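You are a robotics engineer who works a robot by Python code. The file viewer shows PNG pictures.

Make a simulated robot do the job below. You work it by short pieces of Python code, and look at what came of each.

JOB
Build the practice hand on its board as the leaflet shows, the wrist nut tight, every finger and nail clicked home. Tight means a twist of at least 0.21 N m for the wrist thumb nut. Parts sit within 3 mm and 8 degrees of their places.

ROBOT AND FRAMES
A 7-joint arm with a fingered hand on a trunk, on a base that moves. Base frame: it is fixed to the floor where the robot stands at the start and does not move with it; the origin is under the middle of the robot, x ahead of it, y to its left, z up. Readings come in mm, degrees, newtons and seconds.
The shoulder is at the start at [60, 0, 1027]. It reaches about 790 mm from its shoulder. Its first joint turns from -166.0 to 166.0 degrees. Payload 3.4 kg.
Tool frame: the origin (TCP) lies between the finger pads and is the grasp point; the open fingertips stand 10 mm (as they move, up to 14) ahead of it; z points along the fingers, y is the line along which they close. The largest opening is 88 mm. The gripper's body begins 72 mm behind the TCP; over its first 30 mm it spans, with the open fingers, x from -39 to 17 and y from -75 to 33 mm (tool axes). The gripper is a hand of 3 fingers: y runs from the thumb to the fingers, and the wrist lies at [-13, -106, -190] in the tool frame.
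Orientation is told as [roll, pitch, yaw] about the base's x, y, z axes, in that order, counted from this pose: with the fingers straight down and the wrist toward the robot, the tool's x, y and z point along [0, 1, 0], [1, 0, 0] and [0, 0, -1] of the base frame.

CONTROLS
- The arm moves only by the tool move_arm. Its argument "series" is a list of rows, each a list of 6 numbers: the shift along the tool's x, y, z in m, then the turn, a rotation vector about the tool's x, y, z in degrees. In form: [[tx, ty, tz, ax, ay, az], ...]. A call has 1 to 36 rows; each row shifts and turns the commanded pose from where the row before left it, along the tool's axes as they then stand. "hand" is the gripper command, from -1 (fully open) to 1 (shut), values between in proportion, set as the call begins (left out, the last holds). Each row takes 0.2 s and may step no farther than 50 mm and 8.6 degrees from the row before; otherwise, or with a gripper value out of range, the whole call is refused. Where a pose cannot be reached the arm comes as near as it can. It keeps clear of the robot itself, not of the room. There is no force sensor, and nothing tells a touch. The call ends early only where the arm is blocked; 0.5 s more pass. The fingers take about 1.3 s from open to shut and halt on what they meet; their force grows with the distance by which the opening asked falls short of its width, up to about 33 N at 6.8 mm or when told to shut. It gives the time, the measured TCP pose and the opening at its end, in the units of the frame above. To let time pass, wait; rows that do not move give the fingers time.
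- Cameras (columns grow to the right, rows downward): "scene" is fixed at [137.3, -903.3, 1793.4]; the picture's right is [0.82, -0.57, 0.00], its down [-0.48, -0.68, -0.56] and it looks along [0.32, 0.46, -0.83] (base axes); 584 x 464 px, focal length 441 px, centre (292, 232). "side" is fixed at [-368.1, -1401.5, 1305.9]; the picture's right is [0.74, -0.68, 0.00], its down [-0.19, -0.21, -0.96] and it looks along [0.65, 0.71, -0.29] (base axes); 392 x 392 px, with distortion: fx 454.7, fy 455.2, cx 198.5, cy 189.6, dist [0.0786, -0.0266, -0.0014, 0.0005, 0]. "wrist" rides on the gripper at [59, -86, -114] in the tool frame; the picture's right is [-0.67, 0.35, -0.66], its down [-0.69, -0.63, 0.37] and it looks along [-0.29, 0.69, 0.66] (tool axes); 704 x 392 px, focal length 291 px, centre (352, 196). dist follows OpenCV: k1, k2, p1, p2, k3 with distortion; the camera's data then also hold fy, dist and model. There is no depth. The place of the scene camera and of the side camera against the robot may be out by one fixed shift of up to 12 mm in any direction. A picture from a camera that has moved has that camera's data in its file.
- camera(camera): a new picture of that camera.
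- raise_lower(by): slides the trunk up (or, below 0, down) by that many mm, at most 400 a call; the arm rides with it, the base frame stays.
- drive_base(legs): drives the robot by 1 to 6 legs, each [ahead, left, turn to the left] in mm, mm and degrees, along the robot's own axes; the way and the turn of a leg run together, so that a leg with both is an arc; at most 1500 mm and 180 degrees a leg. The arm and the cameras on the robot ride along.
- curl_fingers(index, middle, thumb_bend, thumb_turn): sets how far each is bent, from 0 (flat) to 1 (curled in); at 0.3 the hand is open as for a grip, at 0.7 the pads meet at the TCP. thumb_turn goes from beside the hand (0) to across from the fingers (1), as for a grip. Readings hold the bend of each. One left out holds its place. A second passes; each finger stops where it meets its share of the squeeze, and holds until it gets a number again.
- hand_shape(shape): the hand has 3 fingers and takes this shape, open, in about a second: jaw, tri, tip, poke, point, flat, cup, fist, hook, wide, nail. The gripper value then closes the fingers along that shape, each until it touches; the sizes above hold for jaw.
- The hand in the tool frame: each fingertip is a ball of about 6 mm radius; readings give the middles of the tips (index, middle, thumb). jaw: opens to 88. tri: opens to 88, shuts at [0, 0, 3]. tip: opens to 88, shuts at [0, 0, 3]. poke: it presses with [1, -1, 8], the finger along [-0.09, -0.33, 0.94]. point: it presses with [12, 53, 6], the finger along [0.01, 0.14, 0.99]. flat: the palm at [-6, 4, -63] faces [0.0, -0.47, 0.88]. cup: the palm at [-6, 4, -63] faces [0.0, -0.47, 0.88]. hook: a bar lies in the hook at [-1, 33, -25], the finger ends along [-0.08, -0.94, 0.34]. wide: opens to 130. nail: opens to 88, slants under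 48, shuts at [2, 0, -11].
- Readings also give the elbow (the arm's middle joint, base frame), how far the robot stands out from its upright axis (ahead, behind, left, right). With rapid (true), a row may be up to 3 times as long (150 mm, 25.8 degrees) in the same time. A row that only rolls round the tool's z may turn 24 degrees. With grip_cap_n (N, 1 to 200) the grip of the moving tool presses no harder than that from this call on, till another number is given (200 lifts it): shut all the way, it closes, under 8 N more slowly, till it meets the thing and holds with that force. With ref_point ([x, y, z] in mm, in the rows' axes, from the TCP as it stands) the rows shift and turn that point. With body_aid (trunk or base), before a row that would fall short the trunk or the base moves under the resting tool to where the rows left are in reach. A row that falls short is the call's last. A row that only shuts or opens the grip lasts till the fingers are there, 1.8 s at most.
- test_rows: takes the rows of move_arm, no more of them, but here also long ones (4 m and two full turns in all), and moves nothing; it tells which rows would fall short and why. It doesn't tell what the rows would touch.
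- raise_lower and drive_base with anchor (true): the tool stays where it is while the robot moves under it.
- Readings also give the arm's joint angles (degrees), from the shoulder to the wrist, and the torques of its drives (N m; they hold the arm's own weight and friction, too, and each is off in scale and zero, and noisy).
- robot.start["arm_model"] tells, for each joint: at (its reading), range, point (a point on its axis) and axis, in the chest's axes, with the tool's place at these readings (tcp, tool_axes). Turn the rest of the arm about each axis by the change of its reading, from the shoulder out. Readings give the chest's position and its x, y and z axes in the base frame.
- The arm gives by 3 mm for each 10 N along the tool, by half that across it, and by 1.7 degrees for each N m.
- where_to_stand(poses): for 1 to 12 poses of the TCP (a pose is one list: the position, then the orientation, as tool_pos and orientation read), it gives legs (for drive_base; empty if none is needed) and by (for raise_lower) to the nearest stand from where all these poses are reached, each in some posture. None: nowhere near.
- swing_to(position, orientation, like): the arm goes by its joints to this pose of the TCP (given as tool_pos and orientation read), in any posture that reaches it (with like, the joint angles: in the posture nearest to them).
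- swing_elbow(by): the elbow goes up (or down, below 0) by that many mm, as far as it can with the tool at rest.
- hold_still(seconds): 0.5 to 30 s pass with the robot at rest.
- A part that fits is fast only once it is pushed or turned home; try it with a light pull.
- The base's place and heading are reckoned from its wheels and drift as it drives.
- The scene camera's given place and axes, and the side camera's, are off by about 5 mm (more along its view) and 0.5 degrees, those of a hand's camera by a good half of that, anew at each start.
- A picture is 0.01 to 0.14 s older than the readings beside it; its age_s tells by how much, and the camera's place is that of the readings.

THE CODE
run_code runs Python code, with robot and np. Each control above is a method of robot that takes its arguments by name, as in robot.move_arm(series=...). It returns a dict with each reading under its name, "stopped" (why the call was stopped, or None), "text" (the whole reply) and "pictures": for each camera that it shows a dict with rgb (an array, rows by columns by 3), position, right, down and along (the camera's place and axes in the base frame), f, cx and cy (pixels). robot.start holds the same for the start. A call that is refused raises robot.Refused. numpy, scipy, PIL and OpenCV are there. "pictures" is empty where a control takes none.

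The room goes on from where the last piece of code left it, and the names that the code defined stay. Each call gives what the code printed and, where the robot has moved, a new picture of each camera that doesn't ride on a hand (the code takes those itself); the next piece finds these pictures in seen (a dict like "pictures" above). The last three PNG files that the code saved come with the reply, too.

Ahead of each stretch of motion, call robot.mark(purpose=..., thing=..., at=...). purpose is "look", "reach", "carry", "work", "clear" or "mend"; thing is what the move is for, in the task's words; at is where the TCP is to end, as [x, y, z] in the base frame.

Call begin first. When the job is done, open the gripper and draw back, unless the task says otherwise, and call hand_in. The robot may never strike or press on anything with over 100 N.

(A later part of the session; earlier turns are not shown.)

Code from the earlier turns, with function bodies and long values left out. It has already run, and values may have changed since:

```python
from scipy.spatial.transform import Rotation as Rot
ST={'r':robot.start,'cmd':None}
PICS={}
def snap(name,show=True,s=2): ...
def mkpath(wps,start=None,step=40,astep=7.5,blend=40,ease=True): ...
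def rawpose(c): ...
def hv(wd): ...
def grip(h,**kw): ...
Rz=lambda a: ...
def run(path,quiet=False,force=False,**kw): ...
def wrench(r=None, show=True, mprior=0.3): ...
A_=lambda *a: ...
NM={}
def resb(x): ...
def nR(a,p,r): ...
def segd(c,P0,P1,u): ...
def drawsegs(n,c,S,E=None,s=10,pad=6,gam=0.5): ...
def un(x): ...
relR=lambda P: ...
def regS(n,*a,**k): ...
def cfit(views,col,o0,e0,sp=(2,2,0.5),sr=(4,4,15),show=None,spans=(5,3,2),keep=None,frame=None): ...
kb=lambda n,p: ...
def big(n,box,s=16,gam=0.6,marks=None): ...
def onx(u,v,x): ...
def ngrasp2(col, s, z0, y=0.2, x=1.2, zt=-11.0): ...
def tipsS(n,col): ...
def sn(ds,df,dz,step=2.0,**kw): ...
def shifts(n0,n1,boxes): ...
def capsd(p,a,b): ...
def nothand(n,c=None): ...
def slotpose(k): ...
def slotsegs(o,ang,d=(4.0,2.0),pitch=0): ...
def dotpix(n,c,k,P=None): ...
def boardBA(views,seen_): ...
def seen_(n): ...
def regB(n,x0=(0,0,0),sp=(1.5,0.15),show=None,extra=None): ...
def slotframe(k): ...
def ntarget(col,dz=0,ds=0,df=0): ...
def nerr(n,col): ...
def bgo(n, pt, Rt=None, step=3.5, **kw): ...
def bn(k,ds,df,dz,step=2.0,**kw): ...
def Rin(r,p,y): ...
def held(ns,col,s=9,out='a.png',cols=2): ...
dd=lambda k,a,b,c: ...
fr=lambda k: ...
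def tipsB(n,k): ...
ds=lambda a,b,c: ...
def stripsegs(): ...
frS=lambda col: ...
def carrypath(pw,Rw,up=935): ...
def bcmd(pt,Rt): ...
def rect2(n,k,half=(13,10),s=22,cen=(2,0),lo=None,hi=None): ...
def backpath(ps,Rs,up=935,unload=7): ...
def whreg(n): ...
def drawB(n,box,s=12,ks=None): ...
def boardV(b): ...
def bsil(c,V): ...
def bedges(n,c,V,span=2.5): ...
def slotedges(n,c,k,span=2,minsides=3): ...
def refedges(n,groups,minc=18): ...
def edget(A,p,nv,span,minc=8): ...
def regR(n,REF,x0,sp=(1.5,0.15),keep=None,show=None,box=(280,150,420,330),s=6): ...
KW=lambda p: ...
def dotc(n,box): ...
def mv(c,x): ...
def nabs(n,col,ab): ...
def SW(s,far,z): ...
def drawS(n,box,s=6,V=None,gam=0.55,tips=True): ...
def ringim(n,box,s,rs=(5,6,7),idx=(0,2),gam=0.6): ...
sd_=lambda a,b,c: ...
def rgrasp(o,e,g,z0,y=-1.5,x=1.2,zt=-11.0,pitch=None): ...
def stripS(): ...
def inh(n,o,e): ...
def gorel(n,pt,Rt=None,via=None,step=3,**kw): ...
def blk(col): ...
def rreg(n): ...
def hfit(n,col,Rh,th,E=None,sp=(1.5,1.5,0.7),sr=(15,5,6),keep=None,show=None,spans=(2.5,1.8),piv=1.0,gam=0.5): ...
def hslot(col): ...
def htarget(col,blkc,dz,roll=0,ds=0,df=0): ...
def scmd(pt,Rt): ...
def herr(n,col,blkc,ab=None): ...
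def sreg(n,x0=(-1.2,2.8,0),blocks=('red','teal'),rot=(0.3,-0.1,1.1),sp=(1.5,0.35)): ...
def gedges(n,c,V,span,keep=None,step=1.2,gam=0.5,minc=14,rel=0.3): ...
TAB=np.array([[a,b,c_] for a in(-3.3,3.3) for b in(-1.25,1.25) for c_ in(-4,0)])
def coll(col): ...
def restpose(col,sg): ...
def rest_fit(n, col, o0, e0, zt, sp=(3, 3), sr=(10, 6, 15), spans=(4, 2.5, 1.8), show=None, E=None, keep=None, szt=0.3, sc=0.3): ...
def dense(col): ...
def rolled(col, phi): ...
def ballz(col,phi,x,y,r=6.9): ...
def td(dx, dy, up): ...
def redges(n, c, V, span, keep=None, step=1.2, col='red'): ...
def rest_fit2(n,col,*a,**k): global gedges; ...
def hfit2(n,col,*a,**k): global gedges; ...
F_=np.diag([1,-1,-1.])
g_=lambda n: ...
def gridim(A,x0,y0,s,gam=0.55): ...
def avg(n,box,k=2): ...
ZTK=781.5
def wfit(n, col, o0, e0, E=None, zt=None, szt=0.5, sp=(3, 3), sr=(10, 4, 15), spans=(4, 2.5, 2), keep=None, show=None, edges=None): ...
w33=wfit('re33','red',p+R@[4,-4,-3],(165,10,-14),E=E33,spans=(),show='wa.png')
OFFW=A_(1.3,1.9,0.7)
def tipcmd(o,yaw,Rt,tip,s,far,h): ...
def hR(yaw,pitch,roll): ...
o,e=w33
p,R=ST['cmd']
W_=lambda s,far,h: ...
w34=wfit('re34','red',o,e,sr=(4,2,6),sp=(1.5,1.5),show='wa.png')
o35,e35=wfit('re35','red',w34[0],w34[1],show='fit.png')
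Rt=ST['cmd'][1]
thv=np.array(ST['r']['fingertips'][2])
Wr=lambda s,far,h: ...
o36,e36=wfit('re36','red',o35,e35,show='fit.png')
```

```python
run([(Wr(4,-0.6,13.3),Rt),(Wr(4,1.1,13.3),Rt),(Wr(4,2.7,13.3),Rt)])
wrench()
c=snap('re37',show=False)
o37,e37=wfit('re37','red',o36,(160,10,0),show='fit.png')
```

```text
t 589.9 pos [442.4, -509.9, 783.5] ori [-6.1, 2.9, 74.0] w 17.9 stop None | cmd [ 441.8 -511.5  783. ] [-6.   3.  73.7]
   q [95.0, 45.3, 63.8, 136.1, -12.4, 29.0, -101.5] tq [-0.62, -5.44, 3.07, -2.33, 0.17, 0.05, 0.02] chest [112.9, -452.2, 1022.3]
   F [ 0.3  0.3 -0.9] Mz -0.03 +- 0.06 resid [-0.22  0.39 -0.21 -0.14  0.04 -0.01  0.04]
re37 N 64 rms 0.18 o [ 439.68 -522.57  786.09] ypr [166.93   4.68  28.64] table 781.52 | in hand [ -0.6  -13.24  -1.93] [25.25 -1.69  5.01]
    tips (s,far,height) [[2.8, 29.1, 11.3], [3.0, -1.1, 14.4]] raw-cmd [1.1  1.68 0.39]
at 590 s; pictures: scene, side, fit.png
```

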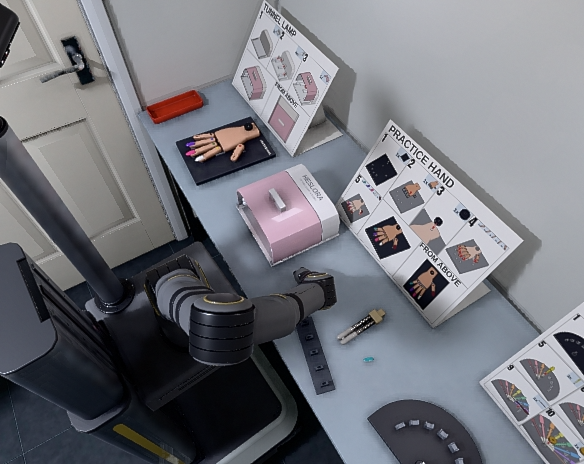

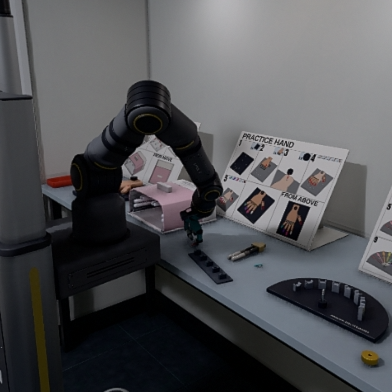

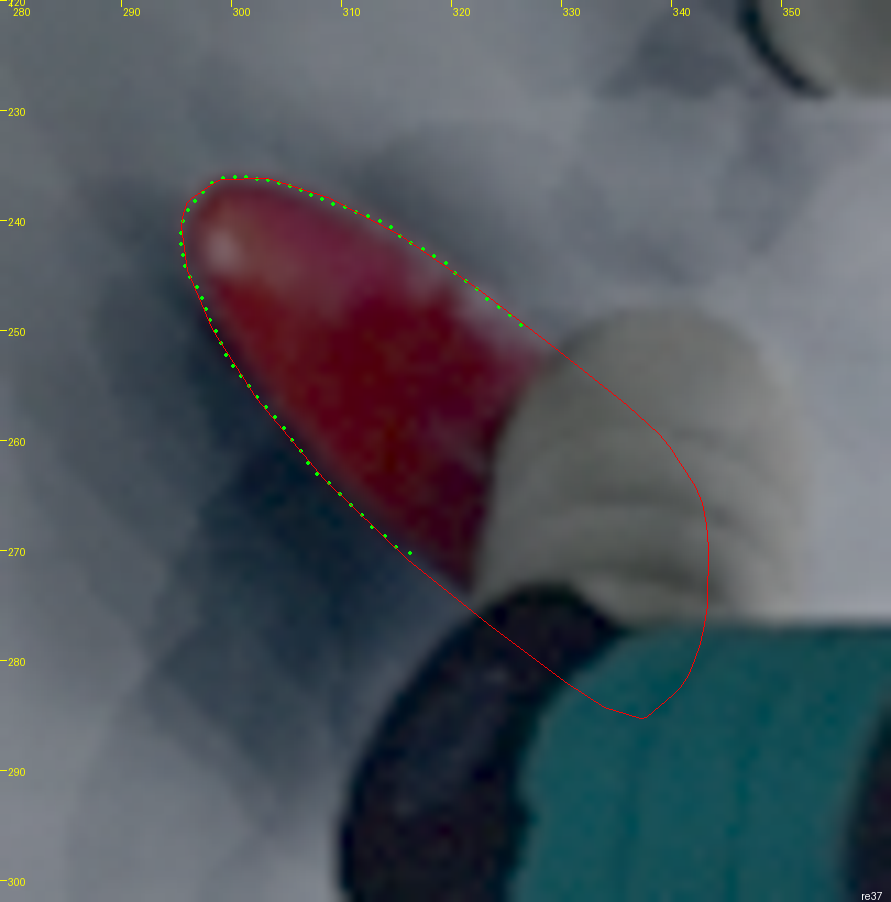

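```python
def midcmd(o,yaw,Rt,s,far,hi,tips=None):
    # middle of the two tips over (s,far); index centre hi above the table
    T=np.array(ST['r']['fingertips'])[[0,2]] if tips is None else tips
    m=T.mean(0);dz=(Rt@(m-T[0]))[2]
    return tipcmd(o,yaw,Rt,m,s,far,hi+dz)
Rg=hR(166,6,2.5)
oE=o37+A_(-0.2,-0.8,0)
p1=ST['cmd'][0]+A_(0,0,3.5)
TT=np.array([[2.8,15.3,-10.5],[2.5,-15.1,-10.6]])
p2=midcmd(oE,166,Rg,-1.0,0,15.0,TT);p3=midcmd(oE,166,Rg,-1.0,0,13.0,TT)
print(p1,p2,p3)
robot.mark(purpose='reach',thing='red nail',at=p3.round(1).tolist())
run([(p1,Rt),(0.7*p1+0.3*p2+A_(0,0,0.5),Rt),(0.3*p1+0.7*p2+A_(0,0,0.3),Rg),(p2,Rg),(p3,Rg)])
c=snap('re38',show=False)
o38,e38=wfit('re38','red',oE,(166,8,18),show='fit.png')
```

```text
[ 441.8 -511.5  786.5] [ 442.6 -527.   786.3] [ 442.6 -527.   784.3]
t 591.2 pos [443.4, -526.6, 783.8] ori [-6.3, 2.4, 75.8] w 17.9 stop None | cmd [ 442.6 -527.   784.3] [-6.   2.5 75.7]
   q [96.2, 47.1, 63.3, 133.0, -13.5, 33.0, -104.4] tq [-0.64, -5.9, 3.19, -1.95, 0.13, 0.05, 0.02] chest [112.9, -452.3, 1022.3]
re38 N 102 rms 1.20 o [ 438.86 -524.26  785.32] ypr [164.64   9.49  -4.63] table 781.24 | in hand [ 5.27  0.21 -1.5 ] [-6.89  3.07 -2.32]
    tips (s,far,height) [[-1.2, 15.5, 12.6], [-3.1, -14.7, 15.5]] raw-cmd [1.41 1.14 0.08]
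at 591 s; pictures: scene, side, fit.png
```

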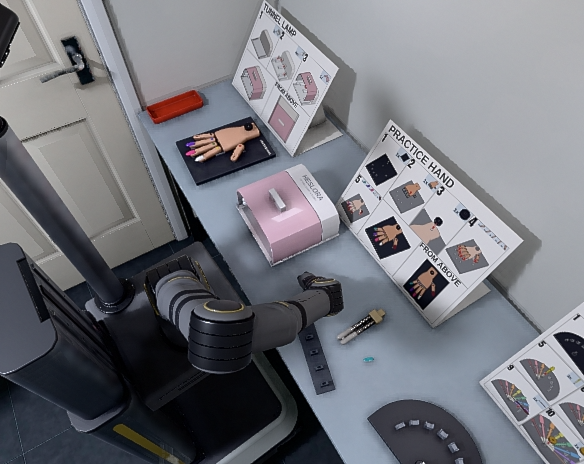

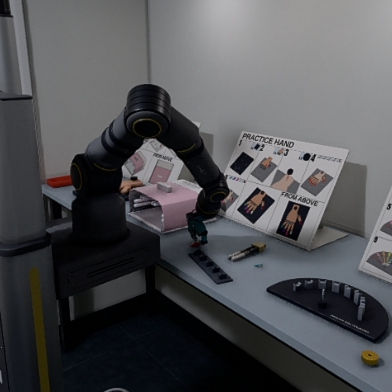

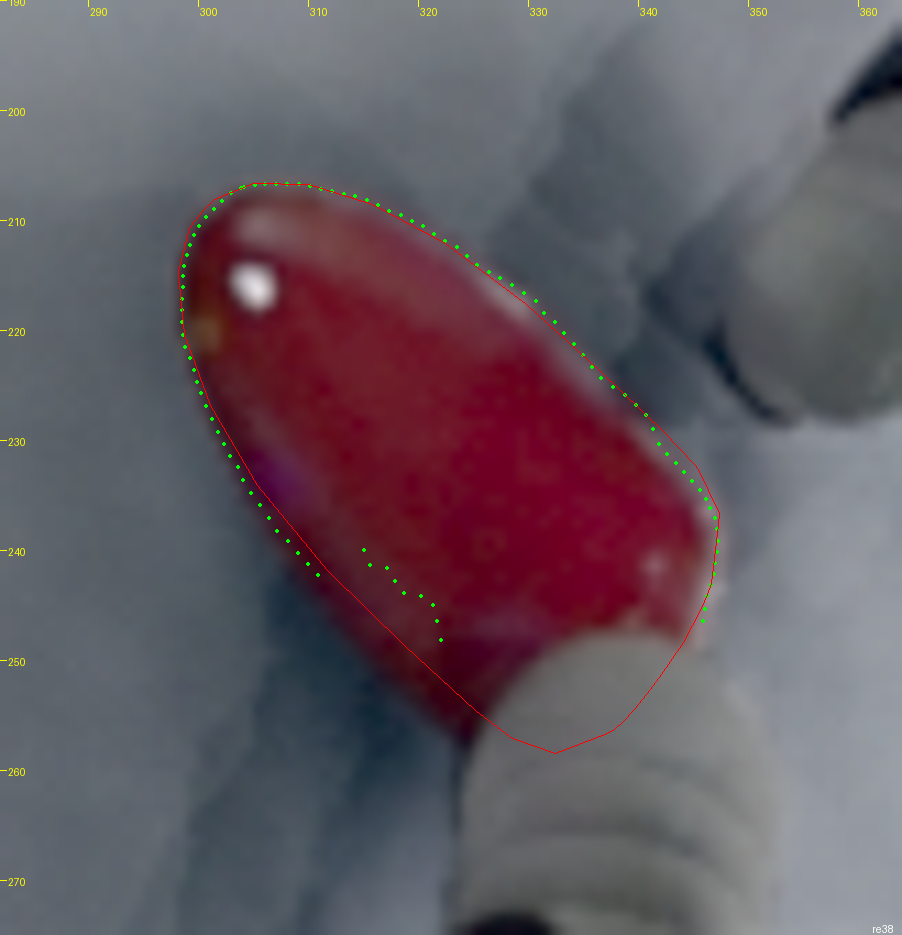

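```python
o38,e38=wfit('re38','red',o38+A_(0,-1,0),(164,8,-18),spans=(3,2.5,2),show='fit.png')
print(PICS['re38']['tips'])
```

```text
re38 N 107 rms 0.31 o [ 438.62 -525.63  785.31] ypr [162.09   6.92 -16.62] table 781.19 | in hand [ 5.19 -1.17 -1.43] [-18.51   0.12  -5.96]
    tips (s,far,height) [[-0.3, 16.9, 12.7], [-3.6, -13.2, 15.5]] raw-cmd [1.41 1.14 0.08]
[[  2.8  15.3 -10.5]
 [ -6.9  -3.4 -38.9]
 [  1.3 -15.  -11.9]]
at 591 s; pictures: fit.png
```

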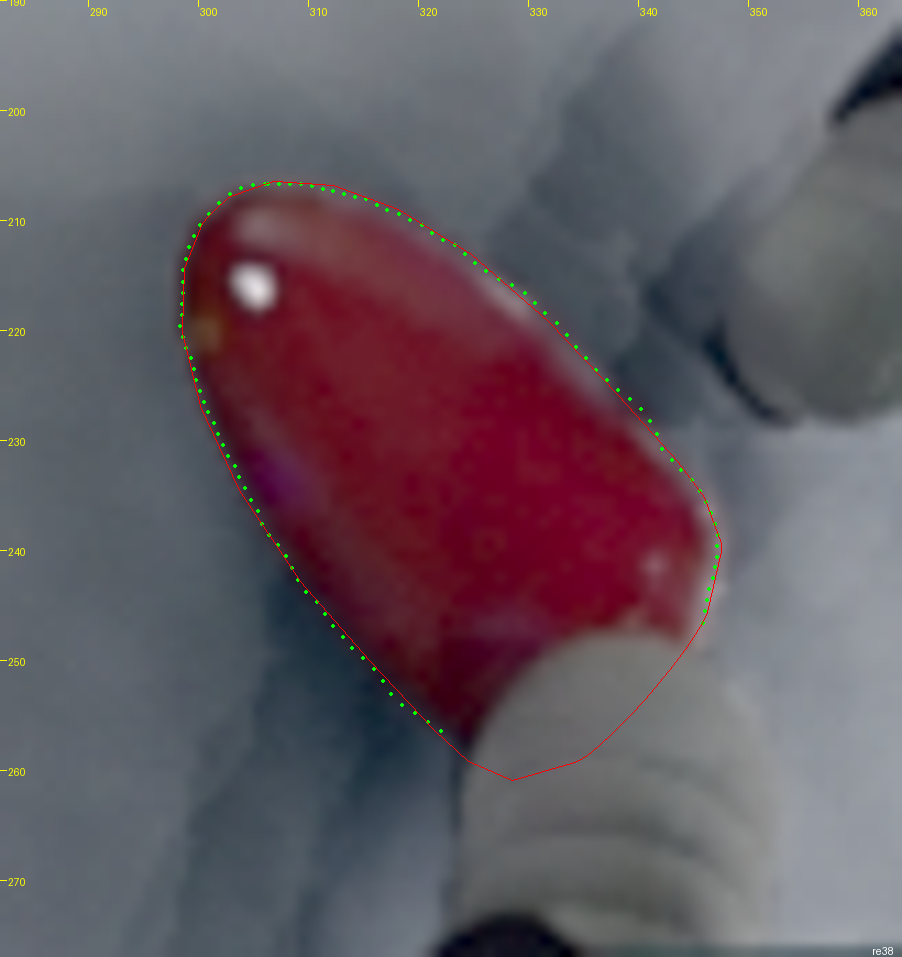

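```python
Rt=ST['cmd'][1];thv=np.array(ST['r']['fingertips'][2]);print(thv)
OFFW=A_(1.2,1.6,0.4)
Wr=lambda s,far,h:tipcmd(o38,162,Rt,thv,s,far,h)
robot.mark(purpose='mend',thing='red nail',at=Wr(4,2.0,19).round(1).tolist())
run([(Wr(-1,-10,17.5),Rt),(Wr(3,-4,17.5),Rt),(Wr(4,-2.3,16.2),Rt),(Wr(4,-2.3,14.5),Rt),(Wr(4,-2.3,13.4),Rt)])
wrench()
c=snap('re39',show=False)
o39,e39=wfit('re39','red',o38,e38,show='fit.png')
```

```text
[  1.3 -15.  -11.9]
t 592.4 pos [439.4, -513.4, 782.6] ori [-6.4, 2.5, 75.8] w 17.9 stop None | cmd [ 438.9 -514.8  782.2] [-6.   2.5 75.7]
   q [95.9, 46.4, 63.7, 135.4, -13.3, 30.8, -103.5] tq [-0.62, -5.67, 3.03, -2.1, 0.12, 0.02, 0.03] chest [112.9, -452.2, 1022.4]
   F [ 0.4  0.4 -2. ] Mz -0.05 +- 0.06 resid [-0.22  0.24 -0.32  0.04 -0.02 -0.05  0.05]
re39 N 71 rms 0.20 o [ 438.43 -526.32  786.09] ypr [154.51  11.59  -5.01] table 781.50 | in hand [ -2.26 -13.07  -3.01] [ -6.17   4.79 -12.55]
    tips (s,far,height) [[11.3, 26.9, 10.2], [4.1, -2.4, 13.1]] raw-cmd [0.83 1.44 0.13]
at 592 s; pictures: scene, side, fit.png
```

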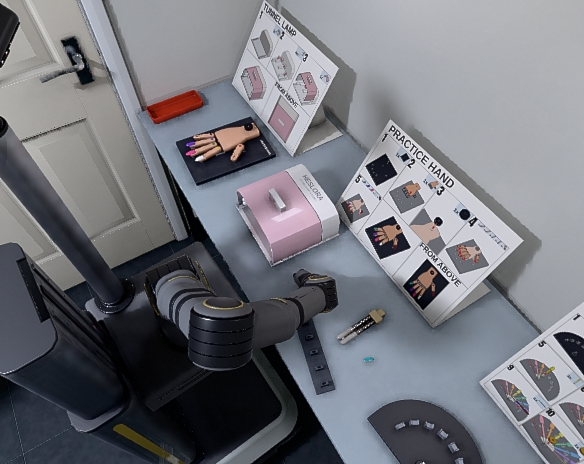

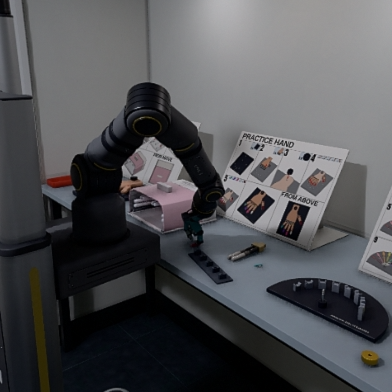

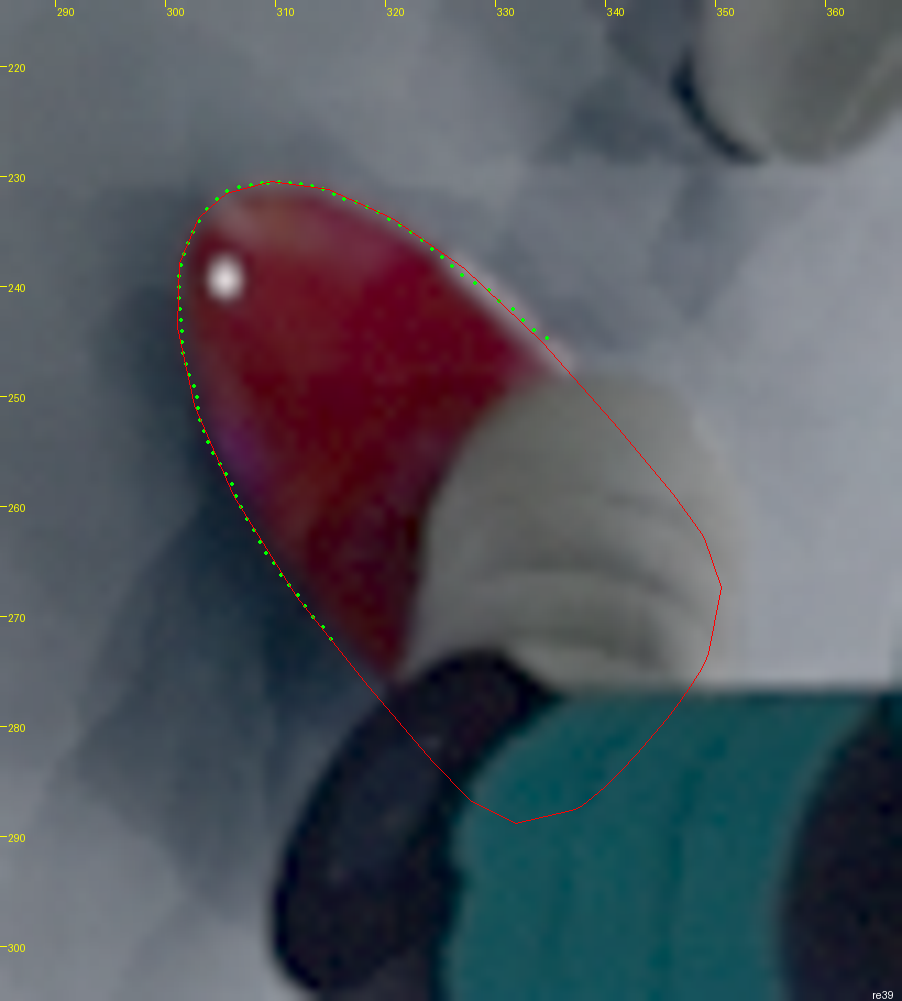

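```python
run([(Wr(4,-0.9,13.4),Rt),(Wr(4,0.6,13.4),Rt)])
wrench()
c=snap('re40',show=False)
o40,e40=wfit('re40','red',o39,(160,10,10),show='fit.png');print(c['tips'])
```

```text
t 593.2 pos [439.7, -509.4, 782.5] ori [-6.4, 2.5, 75.8] w 18.2 stop None | cmd [ 439.8 -512.   782.2] [-6.   2.5 75.7]
   q [95.3, 46.3, 63.6, 135.6, -13.3, 30.3, -103.1] tq [-0.58, -6.14, 3.32, -1.65, 0.2, -0.09, 0.01] chest [112.7, -452.2, 1022.4]
   F [ 0.7  1.  -1.9] Mz -0.07 +- 0.06 resid [-0.18 -0.25 -0.02  0.47  0.06 -0.16  0.03]
re40 N 66 rms 0.31 o [ 439.41 -523.05  786.22] ypr [156.16  11.21   9.74] table 781.52 | in hand [ -2.55 -13.14  -2.47] [ 8.32  4.44 -8.06]
    tips (s,far,height) [[10.9, 27.3, 10.8], [4.6, -2.3, 13.7]] raw-cmd [0.58 2.14 0.75]
[[  2.8  15.3 -10.5]
 [ -6.9  -3.4 -38.9]
 [  1.3 -15.  -11.9]]
at 593 s; pictures: scene, side, fit.png
```

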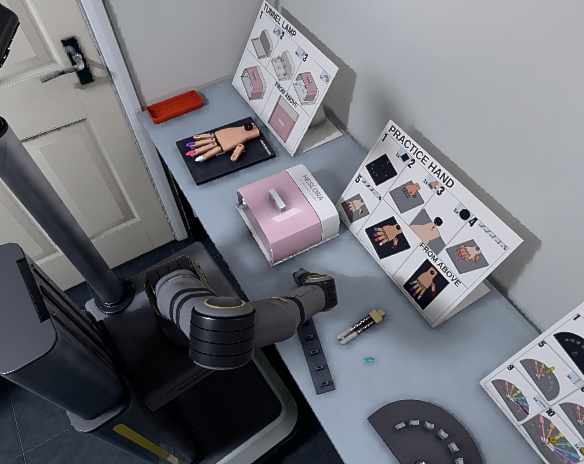

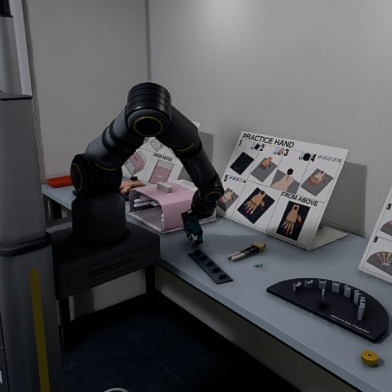

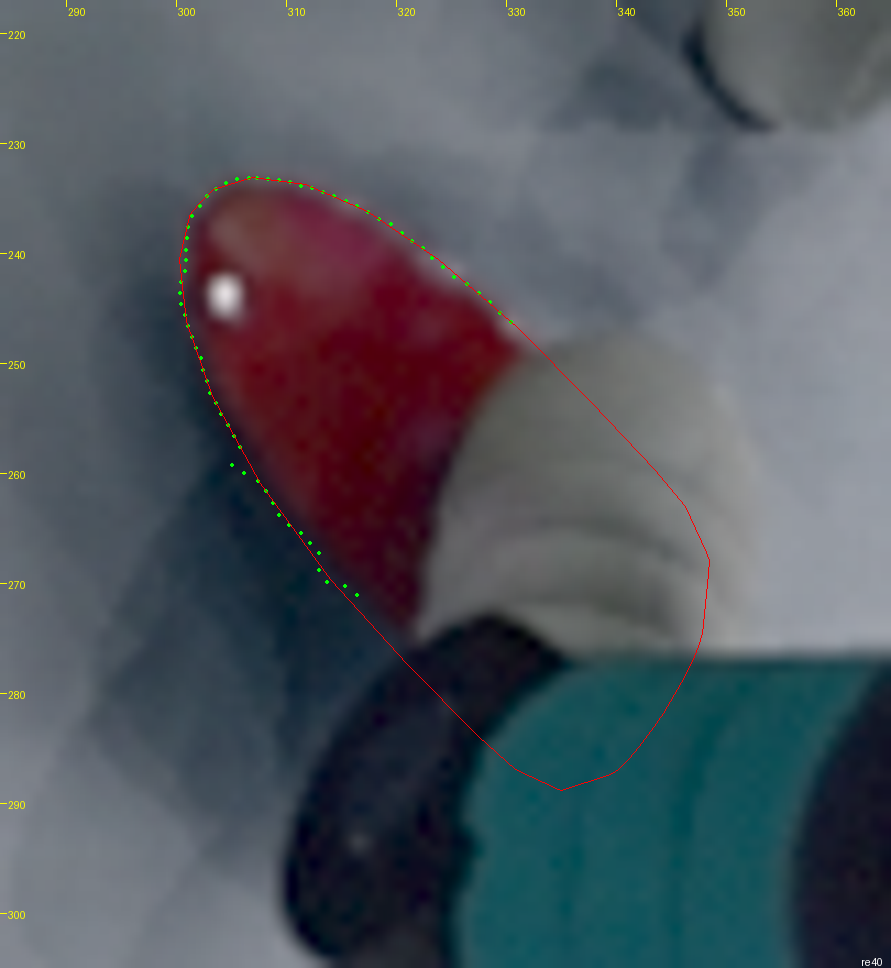

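```python
run([(Wr(4,1.7,13.6),Rt),(Wr(4,2.3,14.6),Rt),(Wr(4,2.6,16.5),Rt),(Wr(4,2.6,18.5),Rt)])
c=snap('re41',show=False)
o41,e41=wfit('re41','red',o40,(160,9,14),show='fit.png');print(c['tips'])
```

```text
t 594.4 pos [442.0, -508.5, 787.3] ori [-6.4, 2.5, 75.8] w 17.9 stop None | cmd [ 440.4 -510.1  787.3] [-6.   2.5 75.7]
   q [95.7, 45.7, 64.8, 135.8, -12.7, 30.7, -102.6] tq [-0.03, -6.03, 3.49, -1.92, 0.26, 0.16, -0.03] chest [112.9, -452.2, 1022.3]
re41 N 73 rms 0.20 o [ 439.56 -524.51  786.11] ypr [157.28  11.44   5.89] table 781.51 | in hand [ -1.15 -16.01   2.07] [ 4.38  4.75 -7.67]
    tips (s,far,height) [[10.0, 30.7, 15.3], [4.6, -0.2, 17.8]] raw-cmd [1.73 1.53 0.09]
[[  2.8  15.3 -10.5]
 [ -6.9  -3.4 -38.9]
 [  1.9 -16.1 -11.6]]
at 594 s; pictures: scene, side, fit.png
```

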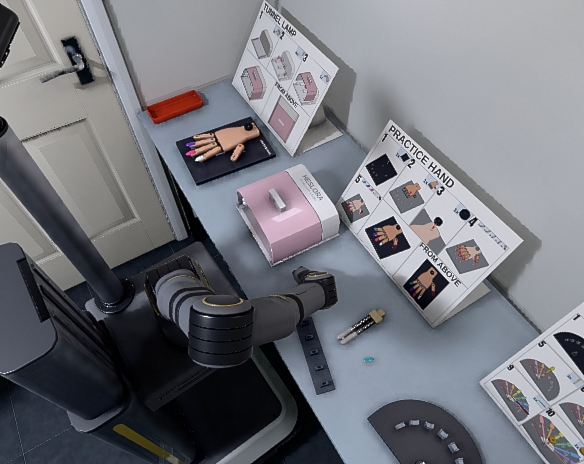

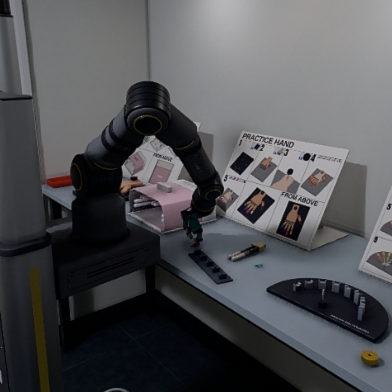

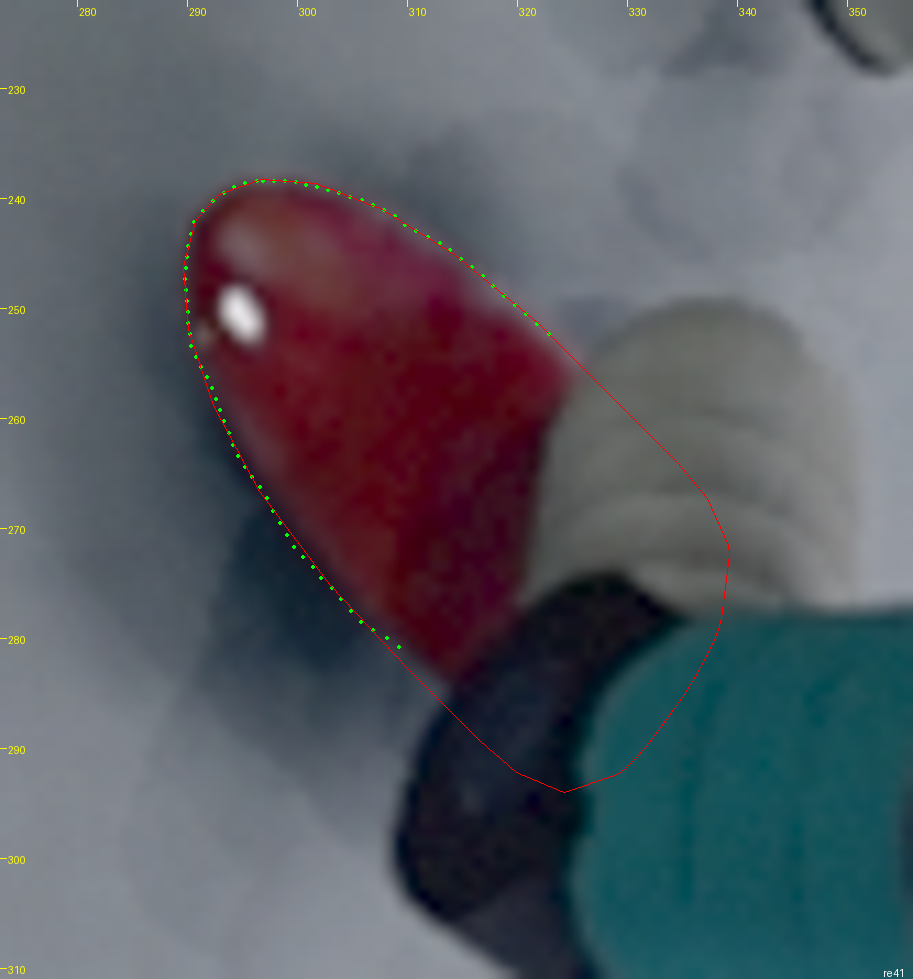

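```python
c=snap('re42',show=False)
o42,e42=wfit('re42','red',o41,(158,9,12),show='fit.png');print(c['tips'],c.get('age_s'))
o42b,e42b=wfit('re42','red',o41,(160,7,18),sr=(10,2,5));
print(ST['r']['time'] if 'time' in ST['r'] else ST['r'].keys())
```

```text
re42 N 74 rms 0.23 o [ 439.46 -524.96  786.14] ypr [156.36  11.88   2.99] table 781.53 | in hand [ -1.17 -16.48   2.06] [ 1.6   5.19 -9.14]
    tips (s,far,height) [[10.5, 31.0, 15.3], [4.7, 0.2, 17.8]] raw-cmd [1.73 1.54 0.09]
[[  2.8  15.3 -10.5]
 [ -6.9  -3.4 -38.9]
 [  1.9 -16.1 -11.6]] 0.104
re42 N 73 rms 0.23 o [ 439.47 -524.88  786.01] ypr [157.02  11.     3.43] table 781.57 | in hand [ -1.15 -16.39   2.18] [ 1.96  4.33 -8.43]
    tips (s,far,height) [[10.2, 31.0, 15.2], [4.6, 0.2, 17.8]] raw-cmd [1.73 1.54 0.09]
dict_keys(['stopped', 'text', 'time_s', 'tool_pos', 'orientation', 'width', 'shape', 'bend', 'fingertips', 'joint angles', 'joint torques', 'elbow', "joints allow a turn about the tool's z of", 'trunk travel left (down, up)', 'robot x, y, heading', 'stands out', 'chest position', 'chest axes', 'pictures'])
at 595 s; pictures: fit.png
```

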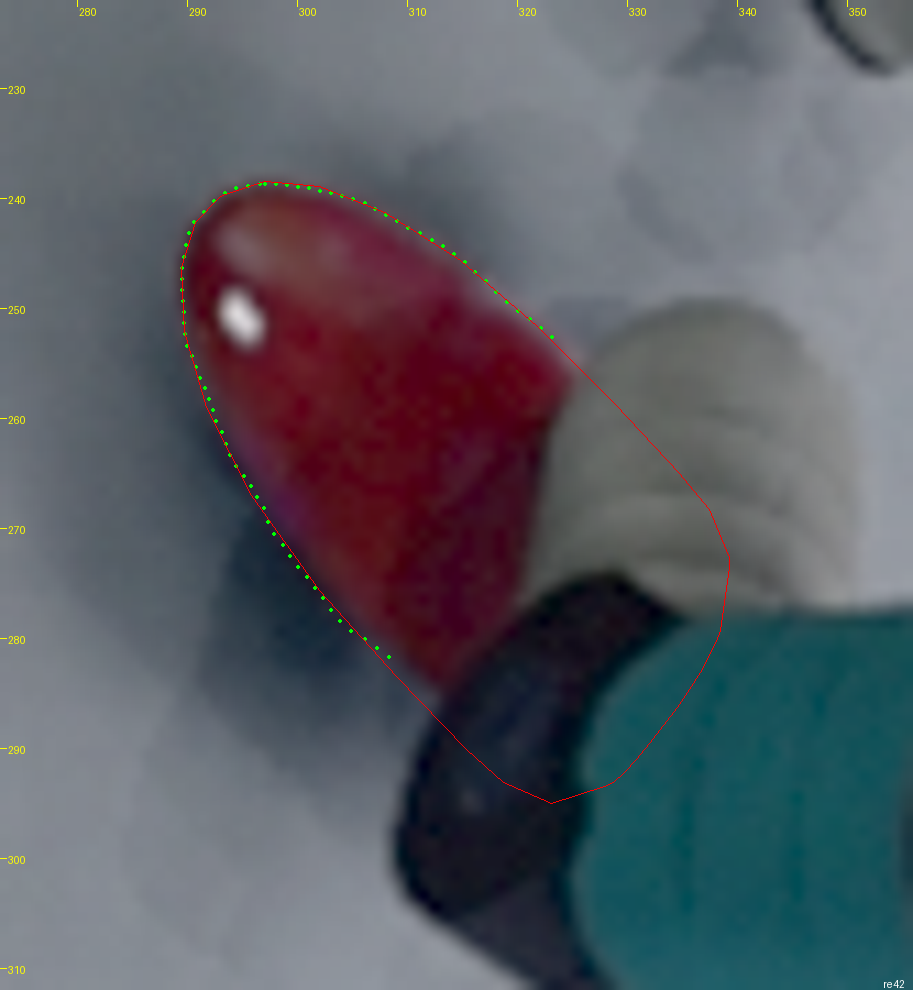

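```python
keys=[k for k in PICS if k.startswith('re')]
print(keys)
for k in keys:
    c=PICS[k]
    try:
        p,R=rawpose(c);T=c['tips'][[0,2]]@R.T+p
        print(k,'w',c['width'],'idx h %.1f th h %.1f'%(T[0,2]-ZTK,T[1,2]-ZTK),p.round(1),Rot.from_matrix(R@F_.T).as_euler('ZYX',degrees=True).round(1),c['tips'][[0,2]].tolist())
    except Exception as e: print(k,e)
```

```text
['re0', 're1', 're2', 're3', 're4', 're5', 're6', 're7', 're8', 're9', 're10', 're11', 're12', 're13', 're14', 're15', 're16', 're17', 're18', 're19', 're20', 're21', 're22', 're23', 're24', 're25', 're26', 're27', 're28', 're29', 're30', 're31', 're32', 're33', 're34', 're35', 're36', 're37', 're38', 're39', 're40', 're41', 're42']
re0 w 58.3 idx h 38.6 th h 38.4 [ 405.8 -560.2  815.1] [169.4   0.3  -0.1] [[0.5, 34.9, -4.9], [0.0, -36.0, -4.8]]
re1 w 79.7 idx h 11.9 th h 14.2 [ 406.9 -551.1  796.7] [169.4   0.3  -0.1] [[-0.2, 42.3, 3.4], [-0.5, -45.4, 1.0]]
re2 w 79.8 idx h 12.3 th h 15.4 [ 398.2 -554.1  797.9] [169.5   0.3  -0.1] [[0.2, 43.2, 4.2], [-0.5, -45.4, 1.0]]
re3 w 79.8 idx h 10.7 th h 13.4 [ 393.7 -554.   796. ] [169.4   0.3  -0.1] [[0.5, 43.6, 3.9], [-0.5, -45.4, 1.0]]
re4 w 79.8 idx h 11.9 th h 14.7 [ 390.1 -552.7  797.2] [169.4   0.3  -0.1] [[0.5, 43.6, 3.9], [-0.5, -45.4, 1.0]]
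re5 w 24.8 idx h 27.2 th h 27.6 [ 372.1 -592.8  799.1] [162.   27.8  -0.1] [[1.4, 17.1, -11.5], [1.5, -18.9, -12.1]]
re6 w 26.5 idx h 13.5 th h 15.6 [ 373.5 -592.4  786.4] [160.8  27.    0.7] [[1.5, 19.2, -10.6], [1.2, -20.4, -12.3]]
re7 w 27.0 idx h 10.6 th h 12.6 [ 373.9 -592.7  783.4] [160.8  27.    0.7] [[1.5, 18.9, -10.8], [1.2, -20.4, -12.3]]
re8 w 26.3 idx h 11.0 th h 12.9 [ 373.8 -593.   783.8] [160.8  27.    0.7] [[0.5, 18.6, -10.3], [1.2, -20.4, -12.3]]
re9 w 11.6 idx h 9.6 th h 11.8 [ 373.7 -592.8  783.2] [160.9  27.    0.8] [[3.7, 8.7, -10.9], [1.0, -14.1, -11.6]]
re10 w 11.5 idx h 13.8 th h 16.0 [ 372.8 -592.9  787.4] [160.8  26.9   0.8] [[3.7, 8.7, -10.9], [1.0, -14.1, -11.6]]
re11 w 11.5 idx h 28.0 th h 37.3 [ 392.3 -575.2  802.7] [161.   -1.2  22.3] [[3.7, 8.7, -10.9], [1.0, -14.1, -11.6]]
re12 w 11.5 idx h 19.1 th h 28.4 [ 391.5 -576.4  793.8] [161.   -1.2  22.4] [[3.7, 8.7, -10.9], [1.0, -14.1, -11.6]]
re13 w 6.1 idx h 15.1 th h 24.8 [ 391.5 -578.   790.7] [161.1  -1.1  22.4] [[2.9, 7.4, -9.4], [1.9, -11.7, -12.0]]
re14 w 4.4 idx h 21.3 th h 29.8 [ 392.6 -576.2  795.7] [161.   -1.2  22.5] [[3.7, 7.2, -10.6], [1.9, -11.7, -12.0]]
re15 w 4.2 idx h 14.5 th h 15.9 [ 441.4 -522.6  785.4] [160.8   0.3  -0.2] [[3.7, 7.2, -10.6], [1.9, -11.7, -12.0]]
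re16 w 4.8 idx h 7.1 th h 9.4 [ 441.2 -523.2  779. ] [160.8   0.3  -0.2] [[3.3, 5.9, -9.6], [1.9, -11.7, -12.0]]
re17 w 5.2 idx h 5.8 th h 5.6 [ 441.5 -522.4  776.6] [160.8   0.2  -0.2] [[3.1, 6.4, -10.7], [2.6, -11.0, -10.6]]
re18 w 25.8 idx h 8.7 th h 8.0 [ 443.4 -517.9  778.9] [160.8   0.2  -0.2] [[2.1, 19.2, -11.2], [1.6, -19.9, -10.7]]
re19 w 26.3 idx h 17.8 th h 18.1 [ 444.8 -499.6  788.1] [160.8   0.3  -0.1] [[2.1, 19.2, -11.2], [1.5, -19.7, -11.6]]
re20 w 26.3 idx h 14.8 th h 15.1 [ 445.5 -498.3  785.1] [160.8   0.2  -0.2] [[2.1, 19.2, -11.2], [1.5, -19.7, -11.6]]
re21 w 26.3 idx h 15.4 th h 15.6 [ 444.3 -502.1  785.6] [160.9   0.2  -0.2] [[2.1, 19.2, -11.2], [1.5, -19.7, -11.6]]
re22 w 26.3 idx h 13.4 th h 13.7 [ 444.6 -499.9  783.7] [160.8   0.2  -0.1] [[2.1, 19.2, -11.2], [1.5, -19.7, -11.6]]
re23 w 25.4 idx h 13.8 th h 14.6 [ 443.8 -501.3  784.1] [160.9   0.3  -0.1] [[2.1, 19.2, -11.2], [0.9, -20.1, -12.0]]
re24 w 25.4 idx h 13.8 th h 13.3 [ 443.4 -502.6  784.1] [161.    0.3  -0. ] [[2.1, 19.2, -11.2], [1.1, -19.2, -10.8]]
re25 w 25.9 idx h 17.9 th h 17.8 [ 443.9 -503.2  788.2] [161.    0.3  -0.2] [[2.1, 19.2, -11.2], [1.9, -20.2, -11.2]]
re26 w 25.9 idx h 17.9 th h 17.8 [ 443.9 -503.2  788.2] [161.    0.3  -0.2] [[2.1, 19.2, -11.2], [1.9, -20.2, -11.2]]
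re27 w 25.9 idx h 17.6 th h 17.3 [ 444.4 -498.4  787.9] [160.9   0.3  -0.2] [[2.1, 19.2, -11.2], [1.0, -20.2, -11.0]]
re28 w 17.8 idx h 9.6 th h 17.9 [ 443.8 -520.2  785. ] [167.6   9.3  11.3] [[2.6, 15.0, -9.7], [1.5, -15.4, -12.0]]
re29 w 17.8 idx h 4.4 th h 12.7 [ 444.6 -517.2  779.9] [167.5   9.3  11.3] [[2.6, 15.0, -9.7], [1.5, -15.4, -12.0]]
re30 w 17.8 idx h 6.2 th h 12.8 [ 444.8 -519.8  779.9] [167.6   9.3  11.3] [[2.4, 13.9, -11.2], [1.5, -15.4, -12.0]]
re31 w 17.8 idx h 5.2 th h 14.5 [ 443.7 -519.4  781. ] [168.6   9.1  14.3] [[2.1, 15.1, -10.2], [1.5, -15.4, -12.0]]
re32 w 10.0 idx h 5.8 th h 13.2 [ 443.9 -519.8  780.6] [168.6   9.1  14.3] [[2.5, 9.9, -9.9], [2.2, -13.0, -11.8]]
re33 w 0.0 idx h 9.6 th h 15.9 [ 443.2 -519.5  784.6] [168.6   9.1  14.4] [[2.9, 7.8, -9.2], [1.2, -4.7, -12.3]]
re34 w 17.8 idx h 14.3 th h 16.0 [ 442.2 -511.5  786.5] [164.1   6.1   2.9] [[2.8, 15.3, -10.5], [2.5, -15.1, -10.6]]
re35 w 17.8 idx h 14.3 th h 16.0 [ 442.2 -511.5  786.5] [164.1   6.1   2.9] [[2.8, 15.3, -10.5], [2.5, -15.1, -10.6]]
re36 w 17.8 idx h 11.3 th h 13.0 [ 440.4 -514.2  783.5] [164.    6.    2.9] [[2.8, 15.3, -10.5], [2.5, -15.1, -10.6]]
re37 w 17.9 idx h 11.3 th h 14.4 [ 442.9 -509.9  783.4] [164.3   6.1   3. ] [[2.8, 15.3, -10.5], [1.3, -15.0, -11.9]]
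re38 w 17.9 idx h 12.4 th h 15.2 [ 444.  -525.8  784.4] [166.1   6.3   2.4] [[2.8, 15.3, -10.5], [1.3, -15.0, -11.9]]
re39 w 17.9 idx h 10.2 th h 13.1 [ 439.8 -513.3  782.3] [166.    6.4   2.5] [[2.8, 15.3, -10.5], [1.3, -15.0, -11.9]]
re40 w 18.2 idx h 10.9 th h 13.7 [ 440.4 -509.9  782.9] [166.1   6.3   2.5] [[2.8, 15.3, -10.5], [1.3, -15.0, -11.9]]
re41 w 17.9 idx h 15.3 th h 17.8 [ 442.2 -508.6  787.3] [166.    6.4   2.5] [[2.8, 15.3, -10.5], [1.9, -16.1, -11.6]]
re42 w 17.9 idx h 15.3 th h 17.8 [ 442.2 -508.6  787.4] [166.    6.4   2.5] [[2.8, 15.3, -10.5], [1.9, -16.1, -11.6]]
at 595 s; pictures: none, as the robot has not moved
```

```python
def ncmd(o,e,Rt,s,far,z,tips=None):
    T=np.array(ST['r']['fingertips'])[[0,2]] if tips is None else tips
    return o+nR(e[0],e[1],0)@[s,-far,z]-Rt@T.mean(0)-OFFW
def ntips(n,o,e):
    p,R=rawpose(PICS[n]);T=PICS[n]['tips'][[0,2]]@R.T+p;print('    tips in the nail frame (s,far,z)',(((T-o)@nR(e[0],e[1],0))*[1,-1,1]).round(1).tolist())
eU=A_(157,11.5,0);oU=o42.copy()
Rg=hR(157,11.5,-2.5);OFFW=A_(1.4,1.3,0.2)
p0,Rt=ST['cmd'];p2=ncmd(oU,eU,Rg,1.0,0.2,13.5);p3=ncmd(oU,eU,Rg,1.0,0.2,9.0)
robot.mark(purpose='reach',thing='red nail',at=ncmd(oU,eU,Rg,1.0,0.2,2.9).round(1).tolist())
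from scipy.spatial.transform import Slerp
sl=Slerp([0,1],Rot.from_matrix([Rt,Rg]))
path=[(p0+(p2-p0)*t+A_(0,0,1.5*np.sin(np.pi*t)),sl(t).as_matrix()) for t in (0.2,0.55,0.85,1.0)]+[(0.5*(p2+p3),Rg),(p3,Rg)]
for p,R in path: print((np.array(ST['r']['fingertips'])[[0,2]]@R.T+p+OFFW-[0,0,ZTK])[:,2].round(1))
run(path)
c=snap('re43',show=False)
o43,e43=wfit('re43','red',oU,(157,11.5,3),show='fit.png');ntips('re43',o43,e43)
```

```text
[16.8 18.8]
[18.2 19.3]
[18.1 18.4]
[17.7 17.6]
[15.5 15.4]
[13.3 13.2]
t 596.1 pos [441.4, -523.7, 784.6] ori [-11.6, -2.5, 66.9] w 17.9 stop None | cmd [ 440.1 -526.   784.2] [-11.5  -2.5  66.7]
   q [106.9, 50.8, 65.7, 139.6, -12.0, 23.9, -107.3] tq [-0.08, -5.86, 3.43, -1.3, 0.15, 0.02, -0.02] chest [112.8, -452.3, 1022.3]
re43 N 94 rms 0.27 o [ 438.41 -524.22  785.46] ypr [158.02  10.43   1.41] table 781.25 | in hand [ 2.04 -1.5  -1.28] [ 3.66 -1.26  1.84]
    tips (s,far,height) [[2.3, 16.4, 13.8], [2.2, -15.0, 13.7]] raw-cmd [1.03 2.3  0.46]
    tips in the nail frame (s,far,z) [[0.5, 16.4, 9.9], [0.5, -15.0, 9.7]]
at 596 s; pictures: scene, side, fit.png
```

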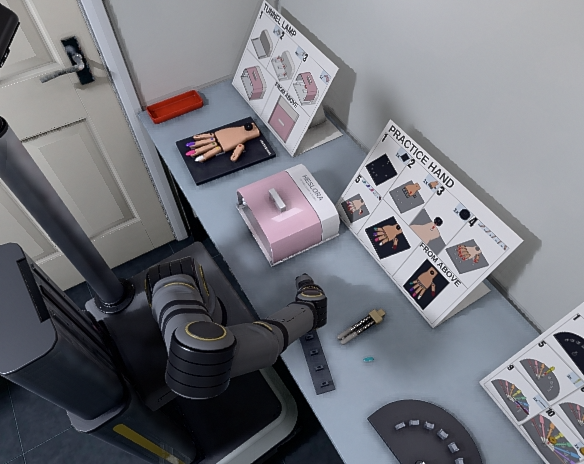

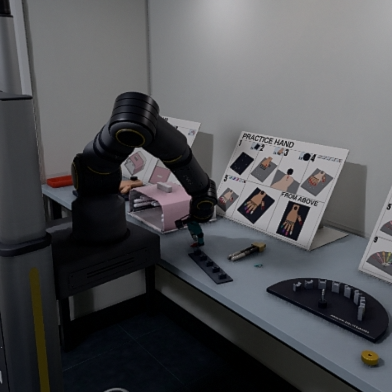

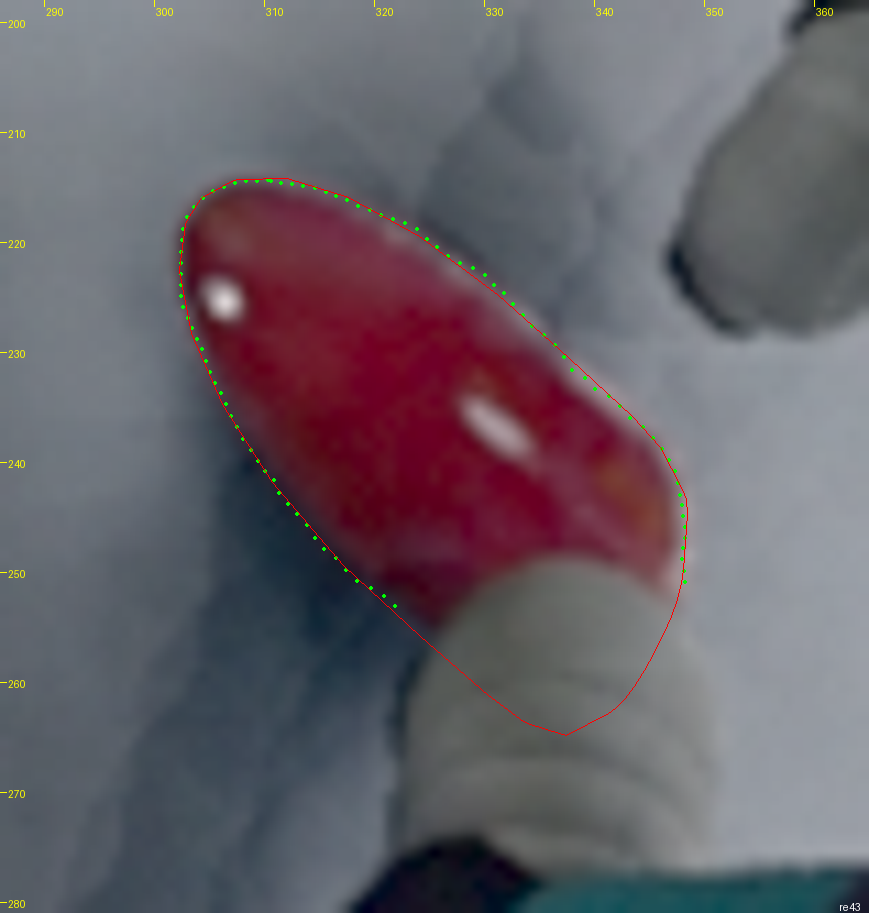

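```python
Rn=nR(157.5,11,0);p0,Rt=ST['cmd']
dn=lambda s,far,z:Rn@[s,-far,z]
run([(p0+dn(0.2,-0.5,-2),Rt),(p0+dn(0.4,-0.5,-4),Rt),(p0+dn(0.4,-0.4,-5.6),Rt),(p0+dn(0.4,-0.4,-6.6),Rt)])
c=snap('re44',show=False)
o44,e44=wfit('re44','red',o43,(157,11.5,3),show='fit.png');ntips('re44',o44,e44);print(c['tips'])
```

```text
t 597.2 pos [441.5, -523.9, 777.7] ori [-11.6, -2.5, 66.9] w 17.9 stop None | cmd [ 440.7 -526.7  777.7] [-11.5  -2.5  66.7]
   q [105.5, 51.7, 63.9, 139.1, -12.8, 23.1, -107.6] tq [-0.67, -5.46, 3.29, -1.73, 0.12, 0.02, -0.04] chest [112.8, -452.3, 1022.3]
re44 N 103 rms 0.48 o [ 439.58 -524.65  785.49] ypr [156.85  11.13   0.21] table 781.15 | in hand [ 1.03 -0.8  -8.13] [ 2.72 -0.45  0.54]
    tips (s,far,height) [[2.2, 16.0, 7.0], [1.6, -15.4, 6.9]] raw-cmd [1.75 2.06 0.11]
    tips in the nail frame (s,far,z) [[1.7, 16.0, 3.1], [1.0, -15.4, 2.8]]
[[  2.8  15.3 -10.5]
 [ -6.9  -3.4 -38.9]
 [  1.9 -16.1 -11.6]]
at 597 s; pictures: scene, side, fit.png
```

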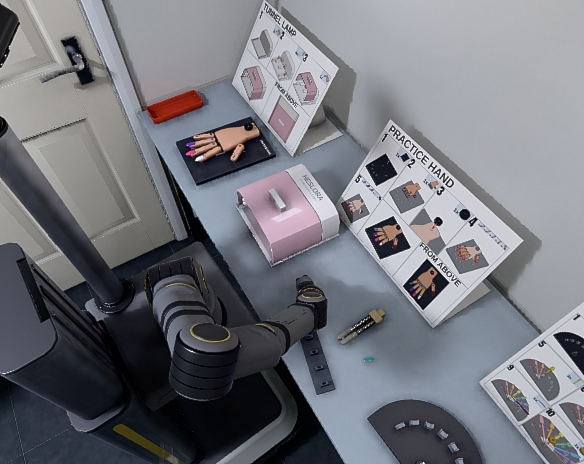

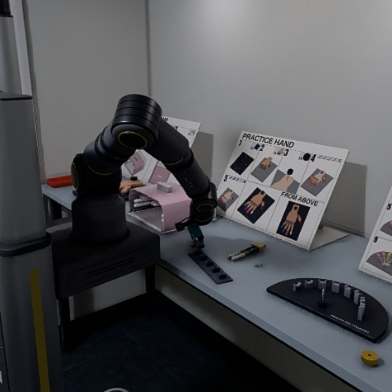

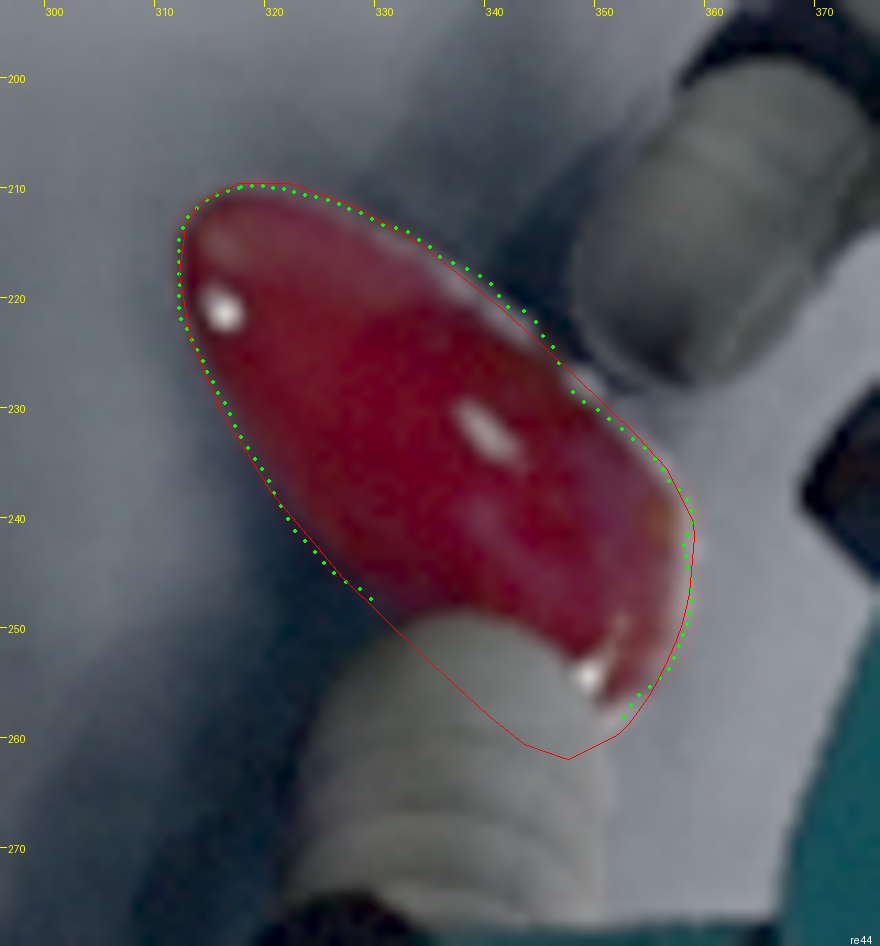

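```python
r=grip(1,grip_cap_n=3)
c=snap('re45',show=False)
o45,e45=wfit('re45','red',o44,(157,11.5,0),show='fit.png');ntips('re45',o45,e45);print(c['tips'])
```

```text
t 598.2 pos [441.6, -524.0, 777.7] ori [-11.6, -2.5, 66.9] w 13.4 stop None | cmd [ 440.7 -526.7  777.7] [-11.5  -2.5  66.7]
   q [105.5, 51.7, 63.9, 139.0, -12.8, 23.1, -107.6] tq [-0.28, -5.75, 3.58, -1.46, 0.18, 0.09, -0.01] chest [112.8, -452.3, 1022.3]
   tips [[1.8, 11.9, -10.8], [-7.0, -2.4, -43.1], [2.6, -14.0, -11.8]] bend [0.73, 0.95, 0.5, 1.0]
re45 N 84 rms 0.44 o [ 439.4  -524.5   786.14] ypr [160.17  10.97   4.73] table 781.64 | in hand [ 1.19 -0.67 -8.78] [ 6.47 -0.8   4.64]
    tips (s,far,height) [[0.3, 12.5, 6.9], [2.8, -13.3, 6.6]] raw-cmd [1.79 2.   0.14]
    tips in the nail frame (s,far,z) [[-0.2, 12.5, 2.4], [2.3, -13.3, 2.6]]
[[  1.8  11.9 -10.8]
 [ -7.   -2.4 -43.1]
 [  2.6 -14.  -11.8]]
at 598 s; pictures: scene, side, fit.png
```

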